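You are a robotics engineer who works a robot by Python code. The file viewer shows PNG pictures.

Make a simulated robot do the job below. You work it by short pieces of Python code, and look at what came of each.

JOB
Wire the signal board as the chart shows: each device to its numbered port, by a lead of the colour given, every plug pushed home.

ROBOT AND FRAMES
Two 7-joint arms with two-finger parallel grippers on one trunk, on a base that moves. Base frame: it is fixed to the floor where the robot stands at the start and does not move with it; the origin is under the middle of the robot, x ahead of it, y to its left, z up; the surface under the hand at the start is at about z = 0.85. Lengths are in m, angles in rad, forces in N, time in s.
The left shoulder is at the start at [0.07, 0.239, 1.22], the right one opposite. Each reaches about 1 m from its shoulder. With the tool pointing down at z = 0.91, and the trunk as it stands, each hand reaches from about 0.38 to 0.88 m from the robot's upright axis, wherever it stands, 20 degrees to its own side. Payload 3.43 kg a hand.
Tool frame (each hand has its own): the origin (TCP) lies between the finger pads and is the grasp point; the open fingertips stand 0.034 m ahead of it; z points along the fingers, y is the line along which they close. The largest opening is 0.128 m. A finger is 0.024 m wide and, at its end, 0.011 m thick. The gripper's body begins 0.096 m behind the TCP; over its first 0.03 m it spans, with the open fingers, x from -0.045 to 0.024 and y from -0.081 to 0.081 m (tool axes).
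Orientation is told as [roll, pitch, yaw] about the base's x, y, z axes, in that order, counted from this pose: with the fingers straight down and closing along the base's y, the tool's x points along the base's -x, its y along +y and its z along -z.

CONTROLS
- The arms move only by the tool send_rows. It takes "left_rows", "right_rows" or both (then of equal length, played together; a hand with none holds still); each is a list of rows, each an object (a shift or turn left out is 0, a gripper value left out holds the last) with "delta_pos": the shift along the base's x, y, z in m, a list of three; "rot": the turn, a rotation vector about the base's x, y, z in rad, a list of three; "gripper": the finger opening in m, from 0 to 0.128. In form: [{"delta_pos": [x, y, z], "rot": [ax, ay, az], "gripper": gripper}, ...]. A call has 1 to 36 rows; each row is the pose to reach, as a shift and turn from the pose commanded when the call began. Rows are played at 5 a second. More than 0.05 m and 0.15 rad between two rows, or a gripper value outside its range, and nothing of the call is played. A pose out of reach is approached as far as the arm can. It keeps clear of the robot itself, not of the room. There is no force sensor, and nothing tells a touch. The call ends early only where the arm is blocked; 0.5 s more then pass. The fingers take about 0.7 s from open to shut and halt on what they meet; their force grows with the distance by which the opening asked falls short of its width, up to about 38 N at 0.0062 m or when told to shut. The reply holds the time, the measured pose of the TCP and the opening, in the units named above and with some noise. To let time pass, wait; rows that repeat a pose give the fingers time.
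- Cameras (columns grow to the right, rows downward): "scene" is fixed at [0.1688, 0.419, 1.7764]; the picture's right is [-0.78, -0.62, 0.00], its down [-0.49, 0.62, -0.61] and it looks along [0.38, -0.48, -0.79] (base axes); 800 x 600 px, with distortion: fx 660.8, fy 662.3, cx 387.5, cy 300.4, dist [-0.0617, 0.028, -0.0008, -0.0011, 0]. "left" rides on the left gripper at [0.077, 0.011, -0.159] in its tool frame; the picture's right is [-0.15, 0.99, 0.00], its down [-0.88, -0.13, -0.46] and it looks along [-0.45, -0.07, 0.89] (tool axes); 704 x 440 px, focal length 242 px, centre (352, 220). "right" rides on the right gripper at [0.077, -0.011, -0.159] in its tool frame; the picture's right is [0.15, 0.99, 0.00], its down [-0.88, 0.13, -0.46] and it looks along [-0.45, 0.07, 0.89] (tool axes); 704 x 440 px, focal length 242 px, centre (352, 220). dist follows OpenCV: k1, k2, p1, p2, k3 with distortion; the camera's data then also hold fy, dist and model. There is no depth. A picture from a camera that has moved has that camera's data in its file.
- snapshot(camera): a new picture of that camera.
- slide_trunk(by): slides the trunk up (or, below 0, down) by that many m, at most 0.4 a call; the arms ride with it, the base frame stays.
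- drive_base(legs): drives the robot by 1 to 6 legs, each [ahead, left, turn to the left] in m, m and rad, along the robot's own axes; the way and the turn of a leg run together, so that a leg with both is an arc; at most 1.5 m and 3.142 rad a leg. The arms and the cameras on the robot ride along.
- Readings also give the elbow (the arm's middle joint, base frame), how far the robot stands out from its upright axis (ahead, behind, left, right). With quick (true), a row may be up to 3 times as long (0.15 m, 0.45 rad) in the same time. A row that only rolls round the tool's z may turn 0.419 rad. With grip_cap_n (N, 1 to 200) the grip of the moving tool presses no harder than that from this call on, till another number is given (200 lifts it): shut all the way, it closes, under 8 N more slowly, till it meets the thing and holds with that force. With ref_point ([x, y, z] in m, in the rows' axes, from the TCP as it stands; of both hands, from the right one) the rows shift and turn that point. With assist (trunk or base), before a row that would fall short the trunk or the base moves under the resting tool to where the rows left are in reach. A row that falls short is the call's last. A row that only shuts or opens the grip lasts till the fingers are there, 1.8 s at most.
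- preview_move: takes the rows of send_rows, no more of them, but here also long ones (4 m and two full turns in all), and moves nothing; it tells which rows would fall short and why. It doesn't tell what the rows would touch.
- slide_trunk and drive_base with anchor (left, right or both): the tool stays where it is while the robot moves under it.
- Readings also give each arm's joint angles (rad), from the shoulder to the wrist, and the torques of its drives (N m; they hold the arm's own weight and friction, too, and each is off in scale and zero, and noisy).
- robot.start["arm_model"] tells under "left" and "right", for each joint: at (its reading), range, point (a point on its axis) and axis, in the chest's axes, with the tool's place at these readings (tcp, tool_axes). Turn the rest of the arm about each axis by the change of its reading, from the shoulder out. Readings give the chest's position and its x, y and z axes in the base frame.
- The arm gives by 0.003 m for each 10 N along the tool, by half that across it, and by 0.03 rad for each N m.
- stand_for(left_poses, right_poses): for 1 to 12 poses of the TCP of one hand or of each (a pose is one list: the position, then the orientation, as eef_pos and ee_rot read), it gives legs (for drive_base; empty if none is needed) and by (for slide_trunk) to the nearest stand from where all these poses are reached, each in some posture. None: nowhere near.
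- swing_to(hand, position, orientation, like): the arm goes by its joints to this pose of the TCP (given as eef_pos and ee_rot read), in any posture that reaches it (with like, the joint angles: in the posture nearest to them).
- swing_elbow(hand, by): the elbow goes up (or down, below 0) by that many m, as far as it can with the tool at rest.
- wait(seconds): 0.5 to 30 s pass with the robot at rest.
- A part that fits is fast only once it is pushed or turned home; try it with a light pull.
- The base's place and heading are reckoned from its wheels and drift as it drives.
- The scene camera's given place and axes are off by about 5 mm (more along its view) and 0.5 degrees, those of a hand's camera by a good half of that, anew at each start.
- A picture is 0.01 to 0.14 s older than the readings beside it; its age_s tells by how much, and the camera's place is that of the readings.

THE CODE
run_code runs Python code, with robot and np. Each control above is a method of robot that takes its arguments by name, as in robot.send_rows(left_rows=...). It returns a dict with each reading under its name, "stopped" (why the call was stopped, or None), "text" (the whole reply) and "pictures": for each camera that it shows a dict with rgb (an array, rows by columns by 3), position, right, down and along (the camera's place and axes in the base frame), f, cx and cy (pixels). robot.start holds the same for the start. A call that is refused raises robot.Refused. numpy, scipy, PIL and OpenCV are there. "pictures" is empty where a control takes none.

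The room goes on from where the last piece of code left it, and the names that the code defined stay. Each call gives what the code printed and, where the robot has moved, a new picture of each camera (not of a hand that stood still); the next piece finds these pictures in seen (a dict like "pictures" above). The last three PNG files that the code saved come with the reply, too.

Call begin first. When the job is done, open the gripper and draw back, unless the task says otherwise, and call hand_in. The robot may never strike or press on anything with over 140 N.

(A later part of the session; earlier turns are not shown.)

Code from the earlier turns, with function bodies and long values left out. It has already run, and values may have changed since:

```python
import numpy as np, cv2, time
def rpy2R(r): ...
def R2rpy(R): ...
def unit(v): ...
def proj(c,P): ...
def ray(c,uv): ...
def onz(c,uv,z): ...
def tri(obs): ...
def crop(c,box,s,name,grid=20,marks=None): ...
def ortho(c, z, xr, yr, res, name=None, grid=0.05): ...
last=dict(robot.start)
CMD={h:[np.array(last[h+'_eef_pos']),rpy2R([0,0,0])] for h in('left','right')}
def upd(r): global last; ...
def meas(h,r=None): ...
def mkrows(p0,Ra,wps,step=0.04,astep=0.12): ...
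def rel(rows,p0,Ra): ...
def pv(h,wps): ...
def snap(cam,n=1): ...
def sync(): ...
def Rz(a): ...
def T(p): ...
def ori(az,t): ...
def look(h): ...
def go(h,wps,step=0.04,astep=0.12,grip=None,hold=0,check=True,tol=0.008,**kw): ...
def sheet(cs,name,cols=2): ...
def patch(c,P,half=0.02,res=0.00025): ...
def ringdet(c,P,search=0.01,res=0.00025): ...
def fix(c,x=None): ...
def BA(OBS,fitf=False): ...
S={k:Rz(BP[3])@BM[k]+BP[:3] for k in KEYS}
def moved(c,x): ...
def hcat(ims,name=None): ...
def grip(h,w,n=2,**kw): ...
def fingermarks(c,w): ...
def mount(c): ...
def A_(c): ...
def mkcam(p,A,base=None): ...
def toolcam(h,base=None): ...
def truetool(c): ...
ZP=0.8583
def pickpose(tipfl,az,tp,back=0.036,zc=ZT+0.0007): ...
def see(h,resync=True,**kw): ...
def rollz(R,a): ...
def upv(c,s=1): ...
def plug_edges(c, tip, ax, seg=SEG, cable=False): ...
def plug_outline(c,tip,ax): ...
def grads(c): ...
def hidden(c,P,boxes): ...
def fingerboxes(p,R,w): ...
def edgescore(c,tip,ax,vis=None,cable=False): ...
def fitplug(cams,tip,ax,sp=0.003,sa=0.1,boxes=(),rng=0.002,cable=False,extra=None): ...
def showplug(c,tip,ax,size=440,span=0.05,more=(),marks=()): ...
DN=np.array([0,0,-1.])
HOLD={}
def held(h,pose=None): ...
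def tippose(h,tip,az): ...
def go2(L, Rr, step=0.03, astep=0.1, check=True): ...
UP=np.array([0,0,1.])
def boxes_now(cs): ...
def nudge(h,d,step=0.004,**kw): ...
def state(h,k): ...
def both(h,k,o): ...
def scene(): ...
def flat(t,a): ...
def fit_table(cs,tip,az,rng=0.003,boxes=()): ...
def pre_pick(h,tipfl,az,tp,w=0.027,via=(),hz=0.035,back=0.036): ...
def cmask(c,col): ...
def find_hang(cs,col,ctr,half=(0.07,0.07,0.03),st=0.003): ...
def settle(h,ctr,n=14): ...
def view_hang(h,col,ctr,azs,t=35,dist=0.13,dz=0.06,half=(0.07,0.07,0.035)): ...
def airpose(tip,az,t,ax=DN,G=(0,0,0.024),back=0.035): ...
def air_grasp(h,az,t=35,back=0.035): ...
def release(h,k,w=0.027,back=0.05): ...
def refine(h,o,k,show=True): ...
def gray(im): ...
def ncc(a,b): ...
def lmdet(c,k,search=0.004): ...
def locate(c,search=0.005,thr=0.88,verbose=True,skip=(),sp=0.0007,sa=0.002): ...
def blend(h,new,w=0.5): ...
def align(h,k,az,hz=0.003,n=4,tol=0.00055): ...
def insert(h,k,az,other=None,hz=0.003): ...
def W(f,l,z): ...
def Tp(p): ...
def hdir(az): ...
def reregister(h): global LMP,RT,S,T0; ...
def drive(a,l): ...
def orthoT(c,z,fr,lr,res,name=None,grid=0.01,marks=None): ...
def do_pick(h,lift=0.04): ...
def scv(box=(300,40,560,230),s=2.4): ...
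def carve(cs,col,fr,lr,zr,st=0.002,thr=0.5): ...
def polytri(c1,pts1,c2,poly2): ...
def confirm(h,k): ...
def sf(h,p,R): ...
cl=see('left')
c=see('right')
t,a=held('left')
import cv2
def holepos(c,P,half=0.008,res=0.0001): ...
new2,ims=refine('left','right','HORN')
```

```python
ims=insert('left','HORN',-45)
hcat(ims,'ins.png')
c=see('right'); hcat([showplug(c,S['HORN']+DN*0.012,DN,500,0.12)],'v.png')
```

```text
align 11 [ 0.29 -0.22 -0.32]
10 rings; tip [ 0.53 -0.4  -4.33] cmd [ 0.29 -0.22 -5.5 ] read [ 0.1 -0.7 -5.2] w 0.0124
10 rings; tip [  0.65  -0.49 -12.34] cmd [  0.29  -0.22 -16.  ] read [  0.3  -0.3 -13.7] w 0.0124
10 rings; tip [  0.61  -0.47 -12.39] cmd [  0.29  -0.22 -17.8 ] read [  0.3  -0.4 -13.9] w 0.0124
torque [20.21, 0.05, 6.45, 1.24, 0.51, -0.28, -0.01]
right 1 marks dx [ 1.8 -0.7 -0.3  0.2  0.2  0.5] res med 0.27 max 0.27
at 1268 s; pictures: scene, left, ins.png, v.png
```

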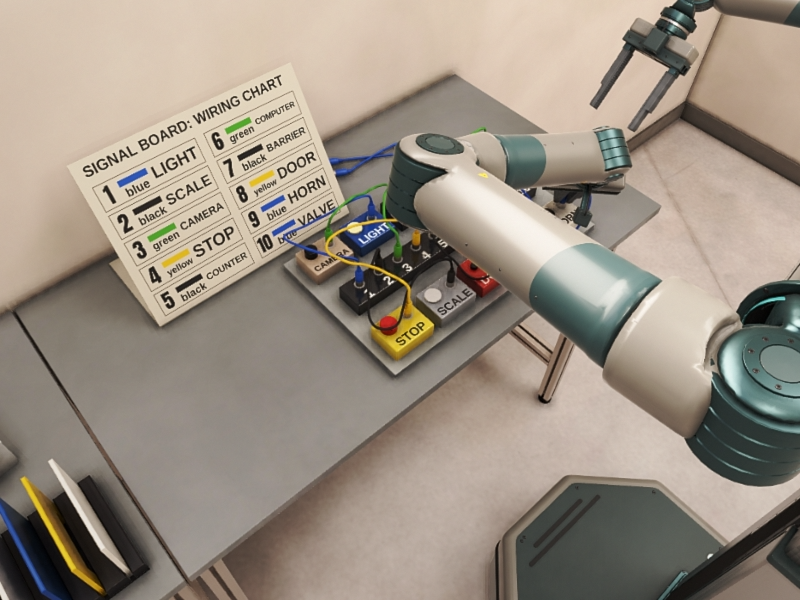

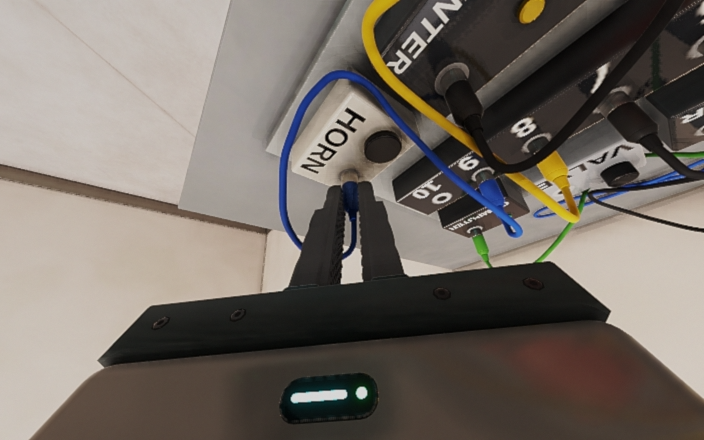

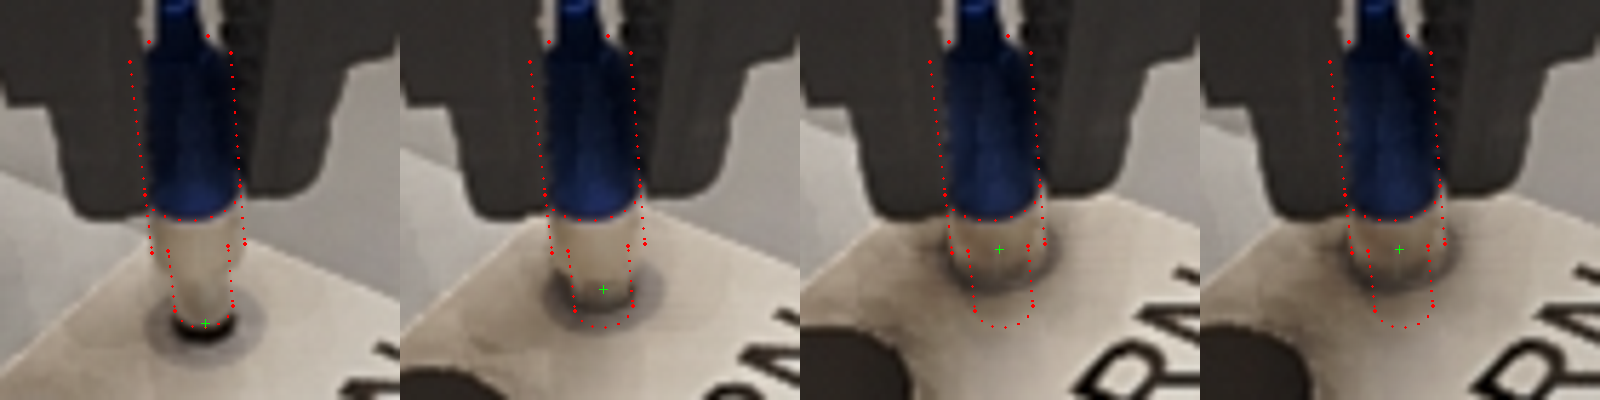

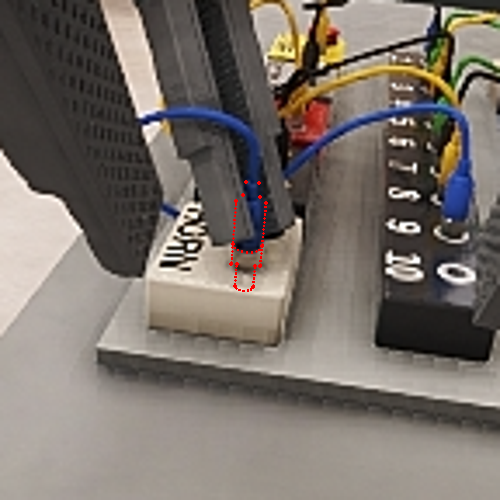

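```python
release('left','HORN')
cl=see('left'); a=upv(cl,1)
p,R=CMD['left']
go('left',[(p-R[:,2]*0.07,R)],step=0.012)
cl=see('left'); c=see('right')
hcat([a,upv(cl,1)],'v2.png')
hcat([showplug(cl,S['HORN']+DN*0.012,DN),showplug(c,S['HORN']+DN*0.012,DN),showplug(c,S['9']+DN*0.012,DN)],'v.png')
```

```text
HORN seated depth [ -0.27  -0.29 -11.62]
left 13 marks dx [-0.9  0.5 -0.7  0.1  0.8  0.2] res med 0.50 max 1.63
left 9 marks dx [-0.5  0.5 -0.2  0.6  0.1 -0. ] res med 0.26 max 0.69
right 1 marks dx [ 2.  -0.5  0.2  0.   0.3  0.5] res med 0.28 max 0.28
at 1275 s; pictures: scene, left, v2.png, v.png
```

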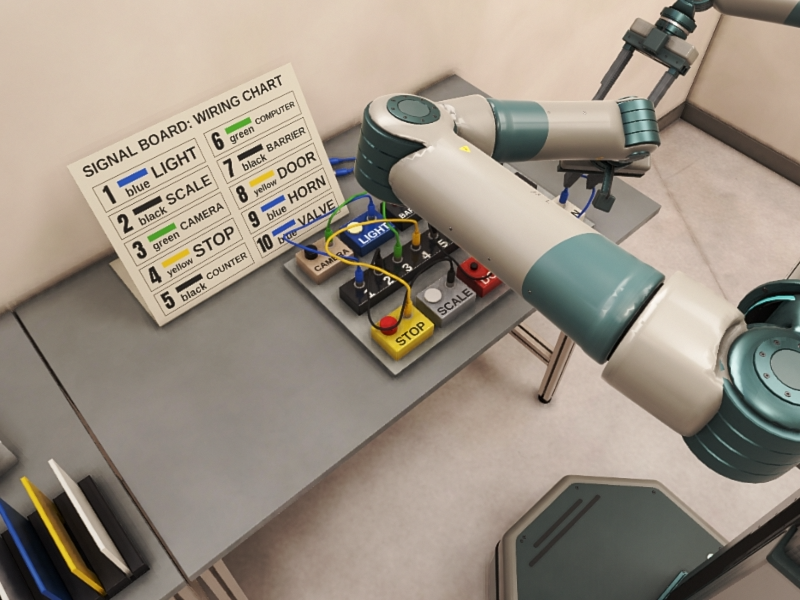

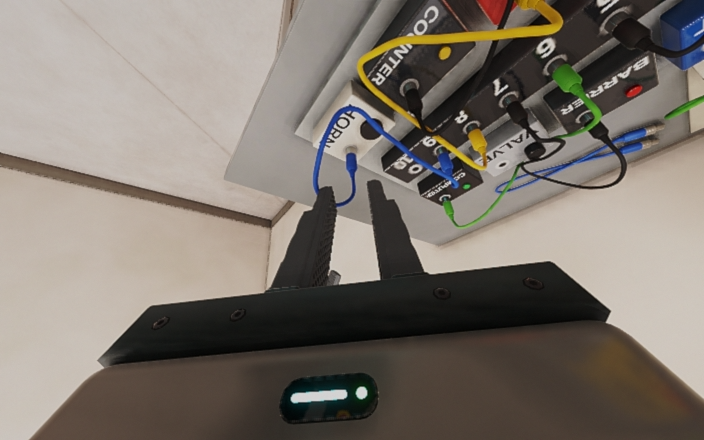

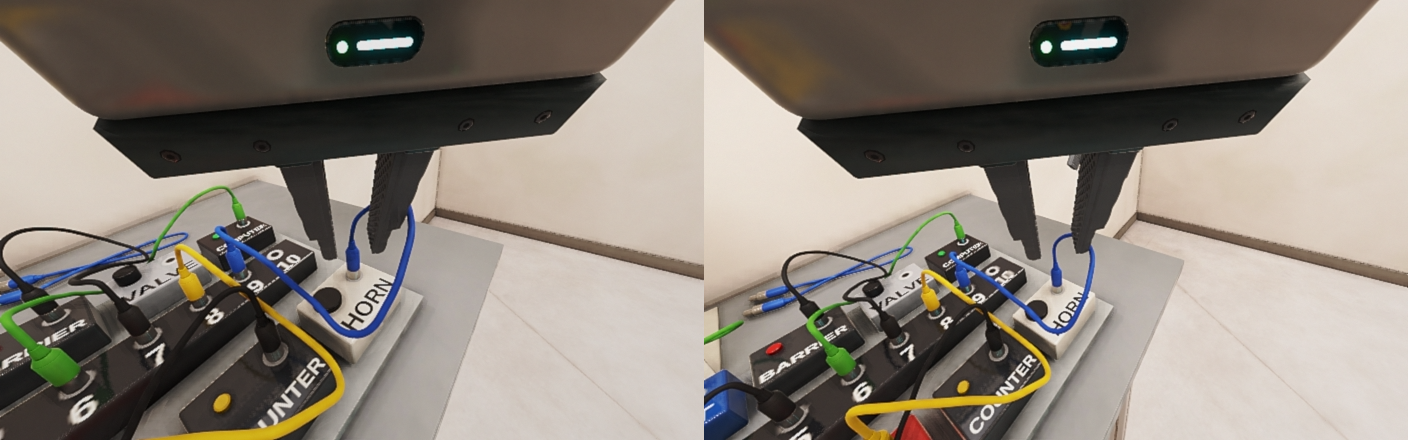

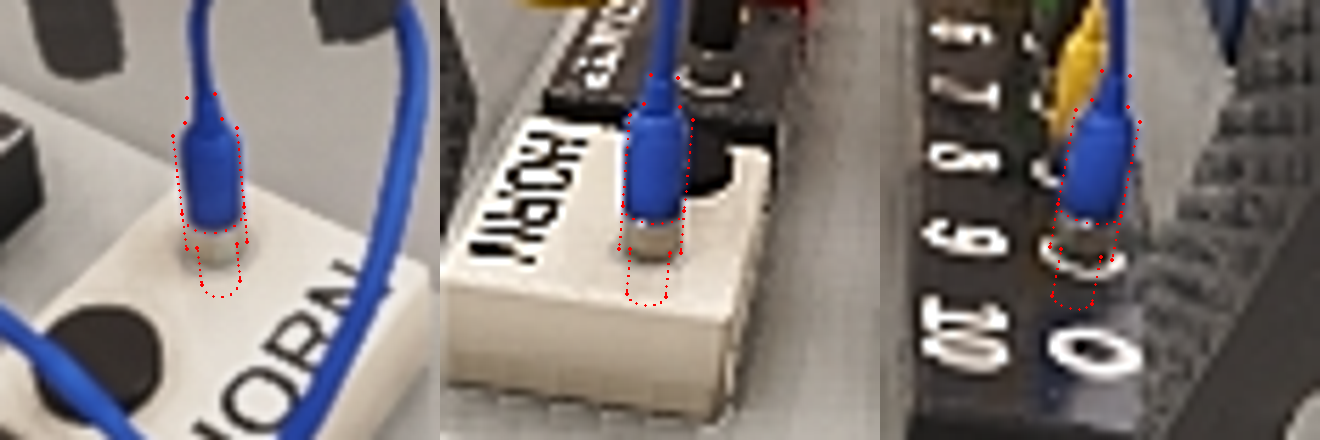

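```python
p,R=CMD['left']
go('left',[(p-R[:,2]*0.04+UP*0.04,R),(W(0.54,-0.10,1.2),ori(-20,30)),(W(0.48,0.34,1.2),ori(0,20))])
grip('right',0.128)
go('right',[(W(0.66,-0.52,1.12),ori(80,35)),(W(0.78,-0.42,1.10),ori(70,30))])
c1=see('right')
go('right',[(W(0.76,-0.30,1.12),ori(5,25))])
c=see('right')
orthoT(c,ZP,(0.78,1.06),(-0.50,-0.05),0.0004,'o.png',0.02)
P=carve([c1,c],'black',(0.79,0.90),(-0.32,-0.14),(0.90,1.02))
Q=np.array(P)
if len(Q):
    if abs(Q[:,1].mean()+0.23)>0.08: Q=np.array([Tp(x) for x in Q])
    import collections
    d=collections.defaultdict(list)
    for q in Q: d[(round(q[0]/0.015),round(q[2]/0.02))].append(q)
    for k in sorted(d):
        a=np.array(d[k]); print(np.round(a.mean(0),3),len(a),np.round([a[:,1].min(),a[:,1].max()],3))
hcat([upv(c1,2)],'v.png')
```

```text
right 4 marks dx [ 1.9 -0.6 -1.7 -0.1  0.4 -0. ] res med 0.85 max 1.35
right 10 marks dx [ 0.1 -0.6 -1.4 -0.1  0.1  0.6] res med 0.37 max 0.91
[ 0.795 -0.299  0.901] 13 [-0.3   -0.296]
[ 0.796 -0.152  0.922] 99 [-0.3   -0.142]
[ 0.801 -0.189  0.944] 36 [-0.214 -0.158]
[ 0.797 -0.216  0.964] 157 [-0.232 -0.166]
[ 0.797 -0.243  0.98 ] 228 [-0.28  -0.146]
[ 0.797 -0.247  1.   ] 209 [-0.31  -0.144]
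[ 0.797 -0.241  1.014] 225 [-0.31  -0.142]
[ 0.813 -0.286  0.902] 28 [-0.3   -0.142]
[ 0.811 -0.164  0.919] 204 [-0.206 -0.142]
[ 0.809 -0.197  0.939] 64 [-0.222 -0.154]
[ 0.812 -0.229  0.962] 486 [-0.268 -0.164]
[ 0.808 -0.236  0.978] 268 [-0.284 -0.142]
[ 0.808 -0.246  0.999] 245 [-0.31  -0.142]
[ 0.805 -0.247  1.012] 14 [-0.27 -0.2 ]
[ 0.824 -0.242  0.905] 138 [-0.296 -0.142]
[ 0.826 -0.231  0.921] 507 [-0.294 -0.142]
[ 0.827 -0.225  0.941] 742 [-0.278 -0.154]
[ 0.822 -0.236  0.956] 409 [-0.268 -0.164]
[ 0.825 -0.261  0.979] 25 [-0.29  -0.186]
[ 0.829 -0.217  1.002] 307 [-0.294 -0.172]
[ 0.827 -0.202  1.014] 388 [-0.242 -0.17 ]
[ 0.842 -0.197  0.904] 107 [-0.21  -0.142]
[ 0.837 -0.212  0.919] 252 [-0.27  -0.142]
[ 0.837 -0.214  0.936] 43 [-0.24  -0.156]
[ 0.842 -0.208  0.964] 181 [-0.262 -0.19 ]
[ 0.842 -0.213  0.983] 349 [-0.242 -0.17 ]
[ 0.838 -0.197  0.997] 473 [-0.246 -0.162]
[ 0.834 -0.191  1.011] 22 [-0.22  -0.178]
[ 0.859 -0.2    0.928] 35 [-0.216 -0.152]
[ 0.855 -0.175  0.94 ] 208 [-0.238 -0.154]
[ 0.855 -0.194  0.96 ] 398 [-0.258 -0.162]
[ 0.853 -0.213  0.977] 307 [-0.232 -0.19 ]
[ 0.862 -0.156  1.007] 47 [-0.174 -0.142]
[ 0.859 -0.163  1.015] 385 [-0.196 -0.142]
[ 0.876 -0.187  0.908] 2 [-0.188 -0.186]
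[ 0.87  -0.194  0.919] 94 [-0.21  -0.152]
[ 0.87  -0.173  0.941] 185 [-0.24  -0.152]
[ 0.869 -0.194  0.961] 181 [-0.242 -0.162]
[ 0.868 -0.204  0.973] 49 [-0.212 -0.198]
[ 0.869 -0.158  1.004] 333 [-0.264 -0.142]
[ 0.868 -0.157  1.014] 351 [-0.264 -0.142]
[ 0.886 -0.18   0.904] 70 [-0.188 -0.17 ]
[ 0.888 -0.204  0.922] 55 [-0.23  -0.152]
[ 0.886 -0.17   0.94 ] 269 [-0.23  -0.142]
[ 0.883 -0.187  0.96 ] 91 [-0.206 -0.162]
[ 0.888 -0.223  0.983] 48 [-0.236 -0.202]
[ 0.883 -0.236  0.995] 82 [-0.248 -0.142]
[ 0.895 -0.173  0.9  ] 10 [-0.176 -0.17 ]
[ 0.896 -0.203  0.921] 94 [-0.228 -0.142]
[ 0.896 -0.153  0.939] 134 [-0.214 -0.142]
[ 0.896 -0.165  0.95 ] 6 [-0.166 -0.164]
[ 0.896 -0.22   0.981] 61 [-0.234 -0.208]
at 1288 s; pictures: scene, right, left, o.png, v.png
```

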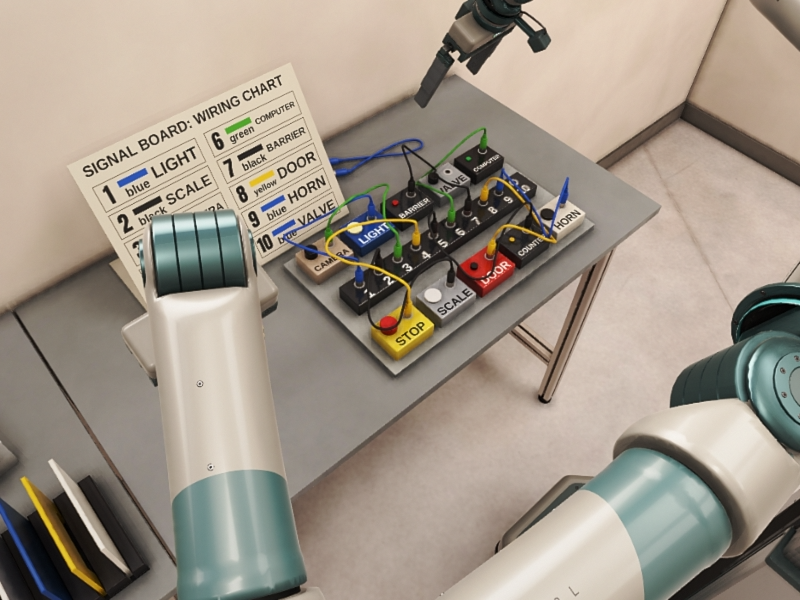

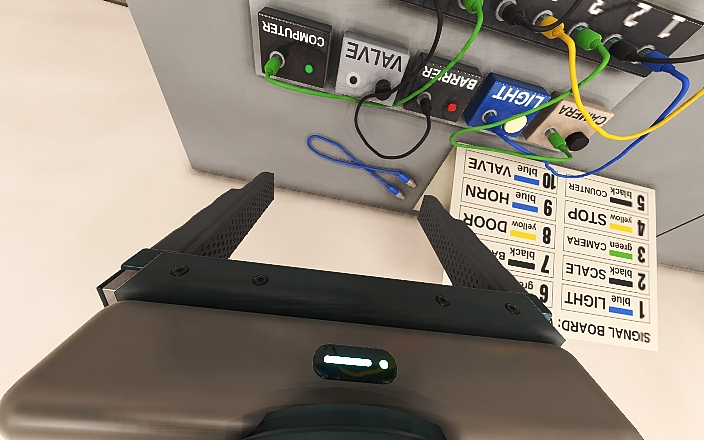

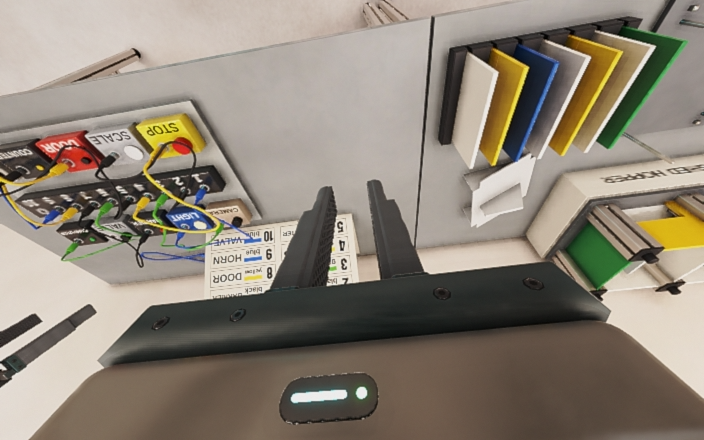

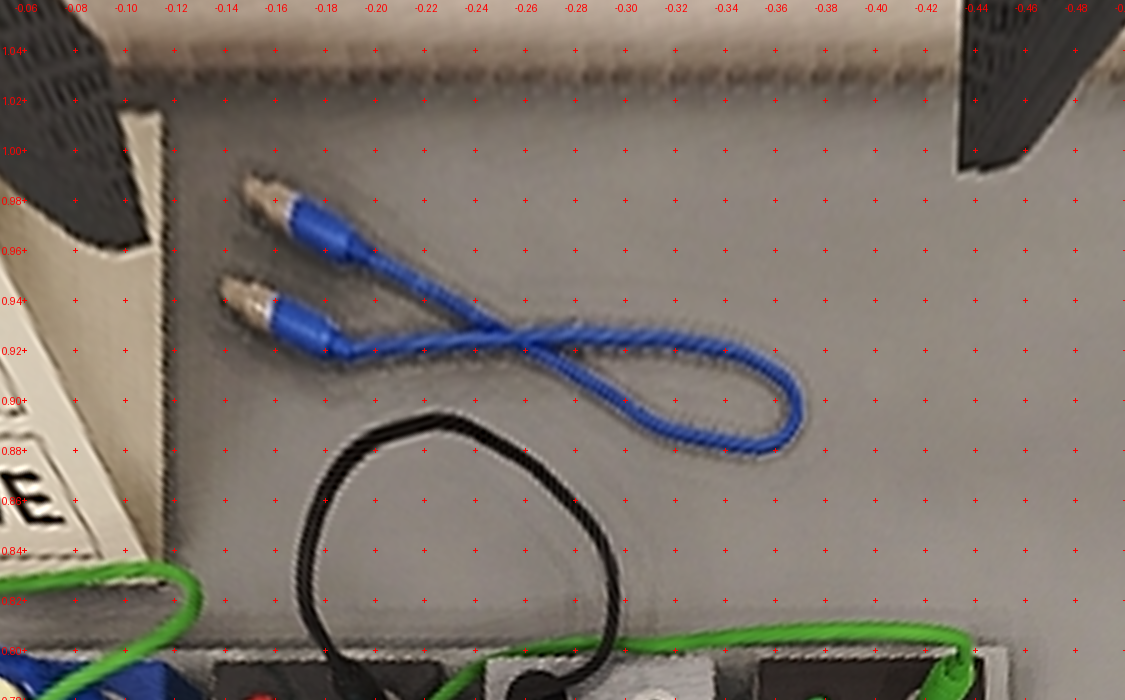

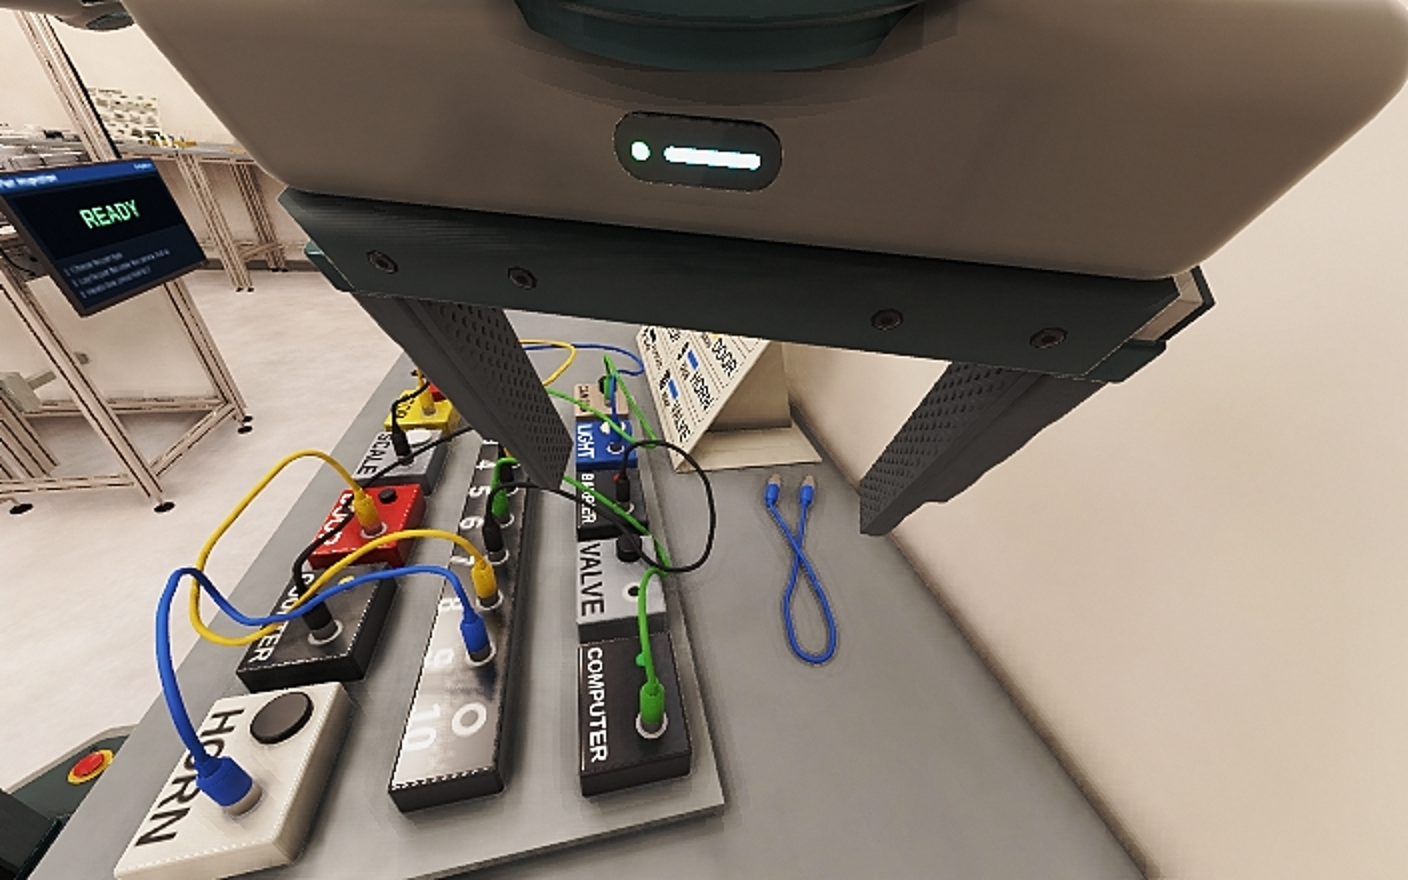

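```python
rA=fit_table([c],W(0.9875,-0.149,ZP),57); print(Tp(rA[0]),rA[1:])
tipA=Tp(rA[0])[:2]; azA=float(rA[1])
p,R=pickpose(tipA,azA,45)[:2]
for a,l in [(0,0),(0.08,0.0),(0.14,0.0),(0.17,0.0)]:
    d=T(np.array([a,l,0])) if T.__code__.co_argcount==1 else T(a,l,0)
    print(a,l,pv('right',[(W(0.66,-0.38,1.16),ori(60,10)),(W(0.68,-0.36,1.16),ori(150,-10)),(p-d+UP*0.15+T(np.array([-0.03,-0.04,0])),R),(p-d,R)]))
```

```text
[ 0.9846 -0.1503  0.8583] (np.float64(59.77074088590339), np.float64(85.71797717372925))
0 0 right hand would fall short: row 3, 4 (row 3: the arm is stretched; short by 0.155 m and 2.321 rad; no clear posture reaches the last pose from here; it does with the base 0.1 m ahead and 0.0 to the left and the trunk moved by -0.3; with assist the robot looks for a place from which the rows are in reach)
0.08 0.0 right hand would fall short: row 4 (row 4: the arm is stretched; short by 0.01 m and 0.0 rad; the last pose is in reach with the trunk moved by -0.05 m; with assist the robot looks for a place from which the rows are in reach)
0.14 0.0 every row is in reach
0.17 0.0 every row is in reach
at 1288 s; pictures: scene
```

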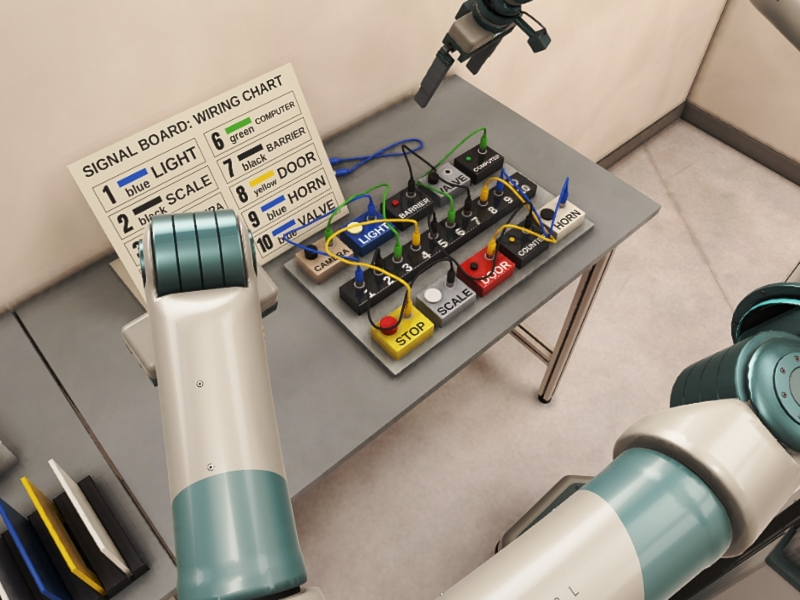

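```python
grip('right',0.06)
go('right',[(W(0.66,-0.38,1.17),ori(40,20)),(W(0.55,-0.40,1.17),ori(50,25))])
drive(0.16,0.0)
go('right',[(W(0.70,-0.40,1.10),ori(50,25))])
r=reregister('right')
p,R=pickpose(tipA,azA,45)[:2]
go('right',[(W(0.78,-0.38,1.15),ori(100,5)),(W(0.82,-0.34,1.15),ori(170,-15))])
print(last['right_joint angles'],Tp(np.array(last['right_elbow'])))
go('right',[(W(0.90,-0.26,1.08),R)])
print(last['right_joint angles'],Tp(np.array(last['right_elbow'])))
```

```text
base [0.1246, -0.2368, -0.184] [ 0.1646 -0.2107 -0.    ] chest z 1.2908
reregister 12 marks [ 0.8 -0.3 -0.3  0.7  0.3 -0.  -0.  -0.  -0. ] res 0.05
[1.806, 0.531, -1.681, 1.754, 1.511, -1.494, -1.744] [ 0.6066 -0.6356  1.3815]
PREVIEW: right hand would fall short: row 1 (row 1: joint 7 at its end (1 is at the shoulder); short by 0.012 m and 0.122 rad; another posture of the arm reaches the last pose; with assist the robot looks for a place from which the rows are in reach)
Traceback (most recent call last):
  File "code163", line 9, in <module>
    go('right',[(W(0.90,-0.26,1.08),R)])
    ~~^^^^^^^^^^^^^^^^^^^^^^^^^^^^^^^^^^
  File "code9", line 7, in go
    print('PREVIEW:',t);raise RuntimeError('preview')
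                        ^^^^^^^^^^^^^^^^^^^^^^^^^^^^^
RuntimeError: preview
at 1300 s; pictures: scene, right, left
```

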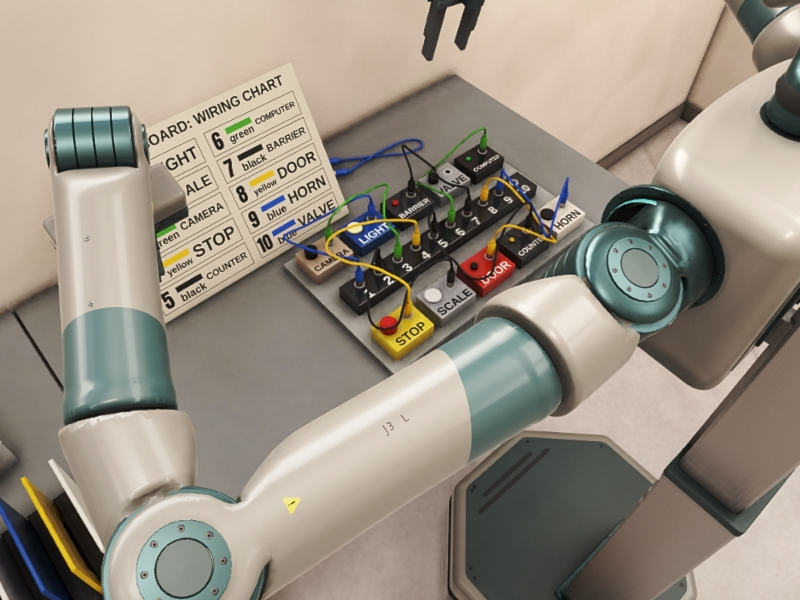

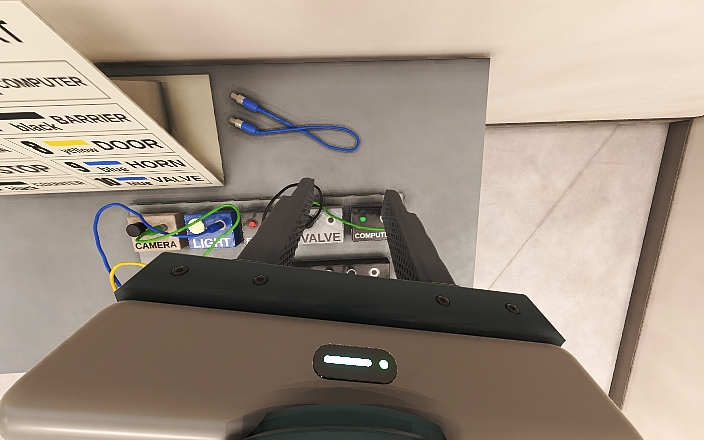

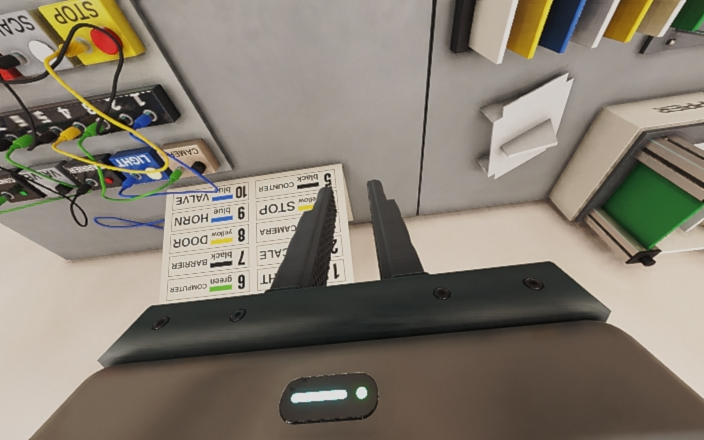

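```python
for az in (60,55,50,45):
    p,R=pickpose(tipA,az,45)[:2]
    print(az,'direct',pv('right',[(p+UP*0.12,R),(p+UP*0.035,R),(p,R)])[:170])
    print(az,'lowvia',pv('right',[(W(0.93,-0.26,1.05),ori(205,-35)),(p+UP*0.06,ori(az+170,-45)),(p+UP*0.035,R),(p,R)])[:170])
```

```text
60 direct right hand would fall short: row 1, 2, 3 (row 1: joint 7 at its end (1 is at the shoulder); short by 0.033 m and 0.175 rad; another posture of the arm reaches the last po
60 lowvia right hand would fall short: row 3, 4 (row 3: joint 7 at its end (1 is at the shoulder); short by 0.023 m and 0.157 rad; another posture of the arm reaches the last pose;
55 direct right hand would fall short: row 1, 2, 3 (row 1: joint 7 at its end (1 is at the shoulder); short by 0.014 m and 0.07 rad; another posture of the arm reaches the last pos
55 lowvia every row is in reach
50 direct every row is in reach
50 lowvia every row is in reach
45 direct every row is in reach
45 lowvia every row is in reach
at 1300 s; pictures: scene
```

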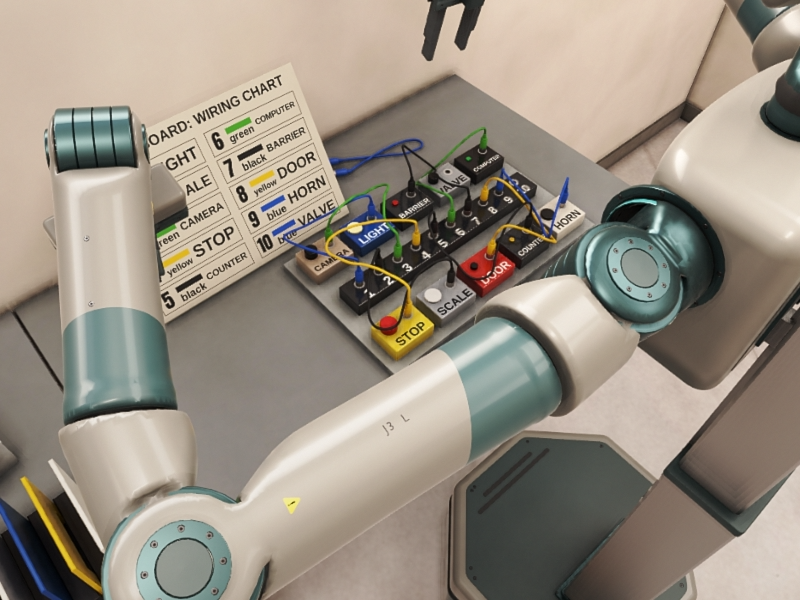

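```python
def skewpose(tip,az,azh):
    d=np.array([np.cos(np.radians(az)),np.sin(np.radians(az))]); dh=np.array([np.cos(np.radians(azh)),np.sin(np.radians(azh))])
    v=np.array(tip[:2])-0.028*d+0.028*dh
    return pickpose(v,azh,45)[:2],v
(p,R),v=skewpose(tipA,azA,51)
go('right',[(W(0.91,-0.27,1.07),ori(205,-35)),(p+UP*0.09,R)],step=0.025)
print(last['right_joint angles'],Tp(np.array(last['right_elbow'])))
go('right',[(p+UP*0.04,R)],step=0.015)
print(last['right_joint angles'],Tp(np.array(last['right_elbow'])))
c=see('right')
rA=fit_table([c],W(tipA[0],tipA[1],ZP),azA,rng=0.006); print(Tp(rA[0]),rA[1:])
hcat([showplug(c,rA[0],hdir(rA[1]),500),scv((300,60,520,220),3)],'v.png')
```

```text
[1.422, 0.38, -1.726, 1.326, 1.372, -0.552, -2.988] [ 0.6354 -0.5752  1.2258]
[1.506, 0.309, -2.037, 1.264, 1.511, -0.305, -2.955] [ 0.6473 -0.5538  1.2471]
no rings
[ 0.9853 -0.1484  0.8583] (np.float64(61.05523560142422), np.float64(95.60175503734288))
at 1306 s; pictures: scene, right, v.png
```

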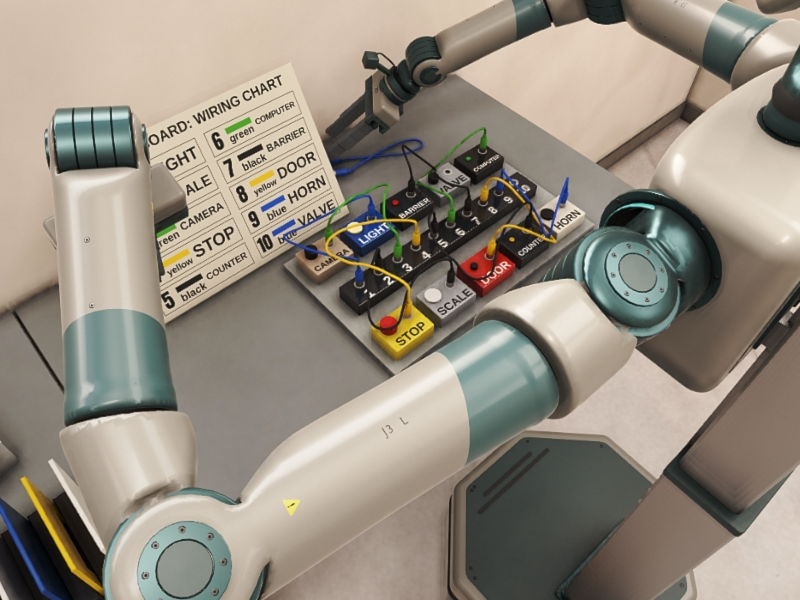

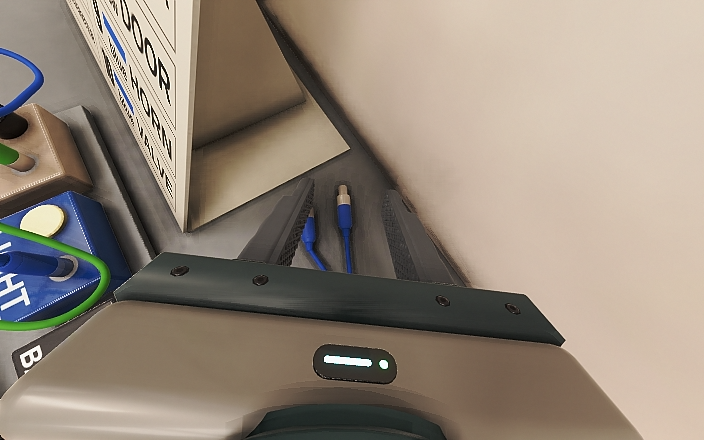

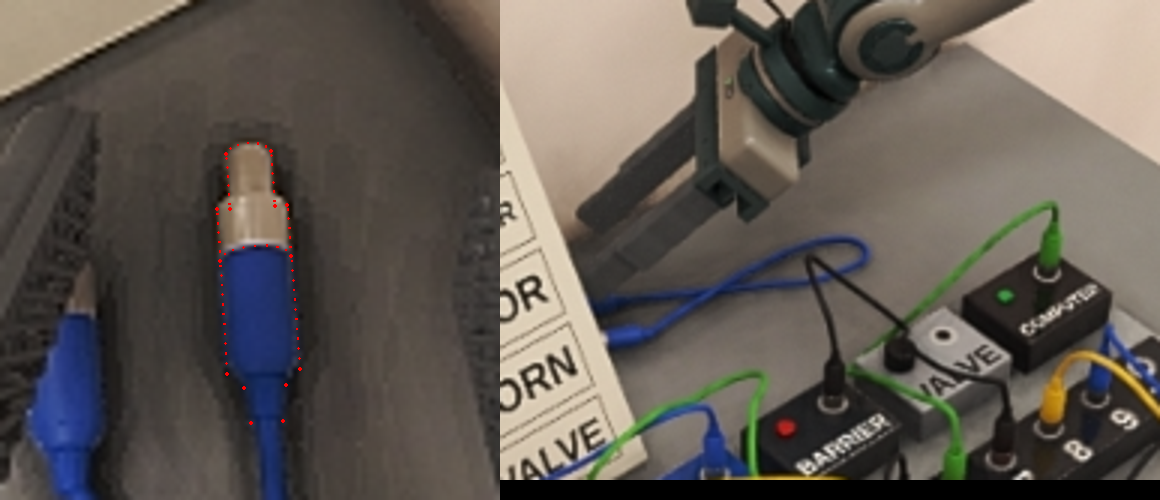

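```python
tipA=Tp(rA[0])[:2]; azA=float(rA[1])
grip('right',0.029)
best=51
for azh in (53,55,57):
    (p,R),v=skewpose(tipA,azA,azh)
    t=pv('right',[(p+UP*0.02,R),(p,R)]); print(azh,t[:80])
    if t.startswith('every'): best=azh
best=max(51,best-2); print(best)
(p,R),v=skewpose(tipA,azA,best)
go('right',[(p+UP*0.02,R),(p+UP*0.004,R)],step=0.008)
c=see('right')
rA2=fit_table([c],W(tipA[0],tipA[1],ZP),azA,rng=0.004); print(Tp(rA2[0]),rA2[1:])
print(last['right_joint angles'],Tp(np.array(last['right_elbow'])))
hcat([showplug(c,rA2[0],hdir(rA2[1]),500),scv((300,60,520,220),3)],'v.png')
```

```text
53 right hand would fall short: row 1, 2 (row 1: joint 7 at its end (1 is at the sh
55 right hand would fall short: row 1, 2 (row 1: joint 7 at its end (1 is at the sh
57 right hand would fall short: row 1, 2 (row 1: joint 7 at its end (1 is at the sh
51
PREVIEW: right hand would fall short: row 1, 2 (row 1: joint 7 at its end (1 is at the shoulder); short by 0.008 m and 0.0 rad; another posture of the arm reaches the last pose; with assist the robot looks for a place from which the rows are in reach)
Traceback (most recent call last):
  File "code166", line 10, in <module>
    go('right',[(p+UP*0.02,R),(p+UP*0.004,R)],step=0.008)
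    ~~^^^^^^^^^^^^^^^^^^^^^^^^^^^^^^^^^^^^^^^^^^^^^^^^^^^
  File "code9", line 7, in go
    print('PREVIEW:',t);raise RuntimeError('preview')
                        ^^^^^^^^^^^^^^^^^^^^^^^^^^^^^
RuntimeError: preview
at 1306 s; pictures: scene, right
```

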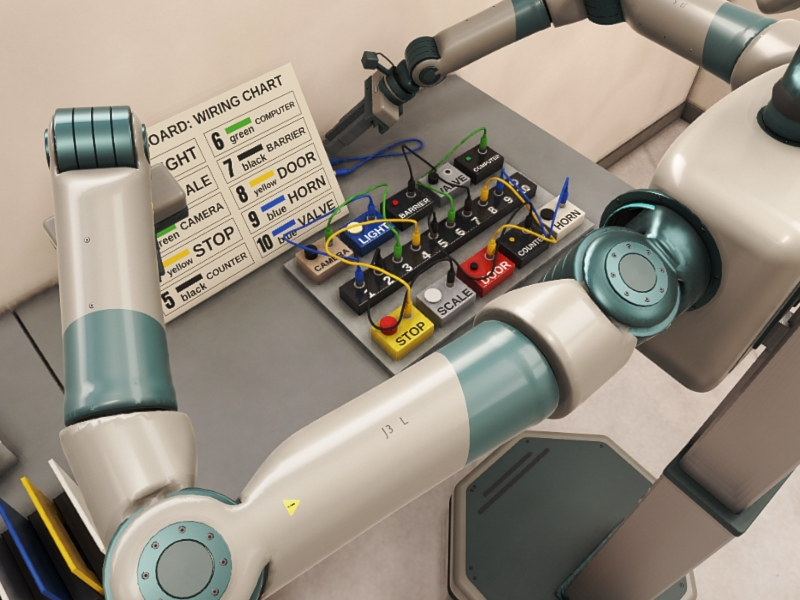

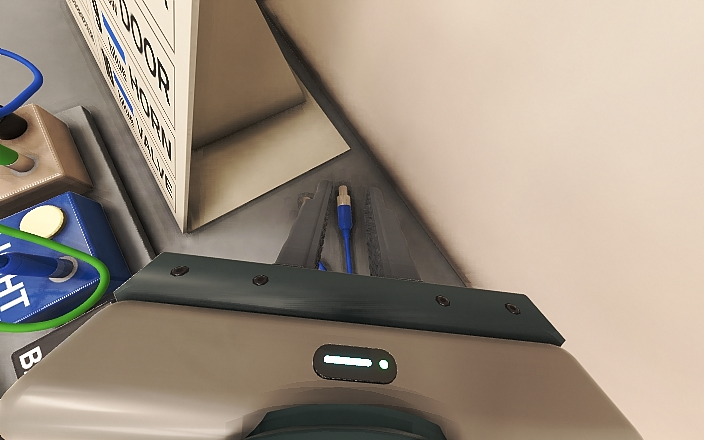

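```python
r=robot.swing_elbow(hand='right',by=0.05); upd(r); sync()
print(r['text'][:200]); print(last['right_joint angles'],Tp(np.array(last['right_elbow'])),Tp(CMD['right'][0]))
for tp in (45,50):
  for azh in (51,55,58,61):
    d=np.array([np.cos(np.radians(azA)),np.sin(np.radians(azA))]); dh=np.array([np.cos(np.radians(azh)),np.sin(np.radians(azh))])
    p,R=pickpose(tipA-0.028*d+0.028*dh,azh,tp)[:2]
    print(tp,azh,pv('right',[(p+UP*0.02,R),(p,R)])[:130])
```

```text
clock: 1307.3
left_eef_pos: [0.6962, 0.2189, 1.1985]
left_ee_rot: [-0.004, -0.34, -0.18]
left_width: 0.0273
left_joint angles: [1.916, 1.559, -1.531, 2.018, -1.553, 1.607, -2.677]
left_joint torques: 
[1.546, 0.281, -2.133, 1.255, 1.593, -0.241, -2.965] [ 0.6507 -0.5375  1.2623] [ 0.9584 -0.1916  0.9244]
45 51 right hand would fall short: row 2 (row 2: joint 7 at its end (1 is at the shoulder); short by 0.011 m and 0.0 rad; another postur
45 55 right hand would fall short: row 1, 2 (row 1: joint 7 at its end (1 is at the shoulder); short by 0.019 m and 0.07 rad; another po
45 58 right hand would fall short: row 1, 2 (row 1: joint 7 at its end (1 is at the shoulder); short by 0.02 m and 0.122 rad; another po
45 61 right hand would fall short: row 1, 2 (row 1: joint 7 at its end (1 is at the shoulder); short by 0.02 m and 0.175 rad; another po
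50 51 every row is in reach
50 55 right hand would fall short: row 1, 2 (row 1: joint 7 at its end (1 is at the shoulder); short by 0.02 m and 0.105 rad; another po
50 58 right hand would fall short: row 1, 2 (row 1: joint 7 at its end (1 is at the shoulder); short by 0.021 m and 0.14 rad; another po
50 61 right hand would fall short: row 1, 2 (row 1: joint 7 at its end (1 is at the shoulder); short by 0.022 m and 0.209 rad; another p
at 1307 s; pictures: scene
```

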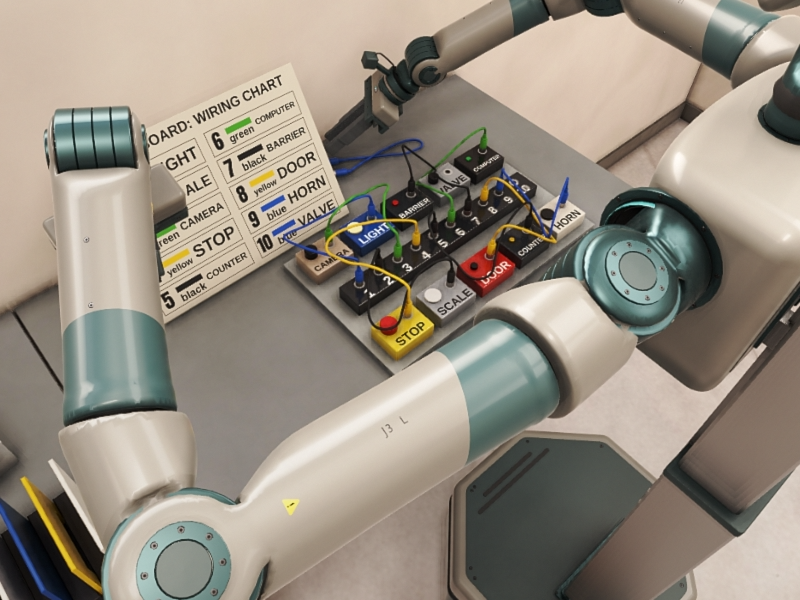

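```python
def skewpose(tip,az,azh,tp=45):
    d=np.array([np.cos(np.radians(az)),np.sin(np.radians(az))]); dh=np.array([np.cos(np.radians(azh)),np.sin(np.radians(azh))])
    v=np.array(tip[:2])-0.028*d+0.028*dh
    return pickpose(v,azh,tp)[:2],v
(p,R),v=skewpose(tipA,azA,49.5,50)
go('right',[(p+UP*0.035,R)],step=0.008)
go('right',[(p+UP*0.004,R)],step=0.008)
c=see('right')
rA2=fit_table([c],W(tipA[0],tipA[1],ZP),azA,rng=0.004); print(Tp(rA2[0]),rA2[1:])
print(last['right_joint angles'],Tp(np.array(last['right_elbow'])), (np.array(last['right_eef_pos'])-p)*1000)
hcat([showplug(c,rA2[0],hdir(rA2[1]),500),scv((300,60,520,220),3)],'v.png')
```

```text
no rings
[ 0.9854 -0.1477  0.8583] (np.float64(60.80713278849049), np.float64(93.48105744435816))
[1.436, 0.307, -2.082, 1.244, 1.133, -0.152, -2.601] [ 0.644  -0.5461  1.2204] [-0.2641 -0.4875  2.9527]
at 1310 s; pictures: scene, right, v.png
```

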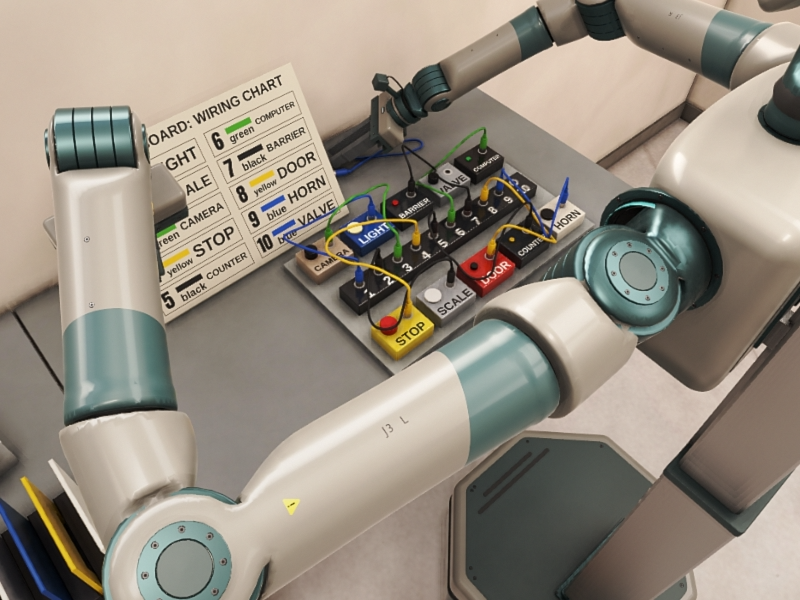

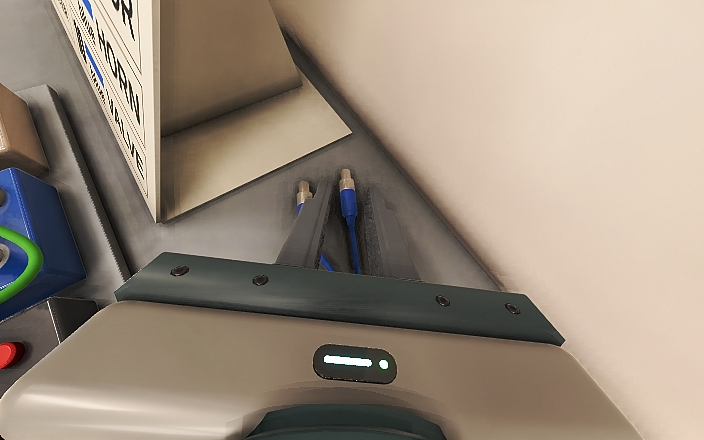

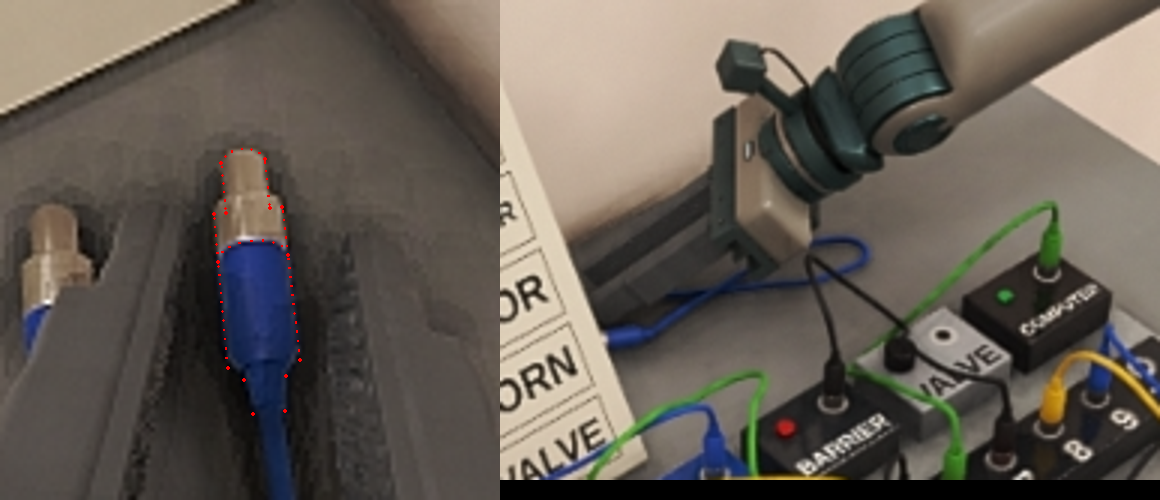

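```python
tipA=Tp(rA2[0])[:2]; azA=float(rA2[1])
(p,R),v=skewpose(tipA,azA,49.5,50)
go('right',[(p+UP*0.001,R)],step=0.004)
c=see('right'); print((np.array(last['right_eef_pos'])-p)*1000)
grip('right',0.016); grip('right',0.0)
c=see('right'); print('width',last['right_width'])
pt,Rt=c['tool']
t,az2,sc=fit_table([c],W(v[0],v[1],ZP),49.5); print(Tp(t),az2,sc,v)
a=Rt.T@hdir(az2); h=Rt.T@(t-pt); print(h,a)
im1=showplug(c,t,hdir(az2),500)
HOLD['right']=(h*np.array([1,0,1]),unit(a*np.array([1,0,1])))
p1,R1=CMD['right']
go('right',[(p1+UP*0.03,R1)],step=0.008)
c=see('right'); t,a=held('right'); print('width',last['right_width'])
hcat([im1,showplug(c,t,a,500)],'v.png')
```

```text
no rings
[-0.6971 -0.9871  2.2527]
no rings
width 0.0121
[ 0.9901 -0.1512  0.8582] 49.77971807269229 82.9088417906882 [ 0.99   -0.1508]
[0.0148 0.0003 0.0597] [ 0.6448 -0.0031  0.7643]
no rings
width 0.0121
at 1315 s; pictures: scene, right, v.png
```

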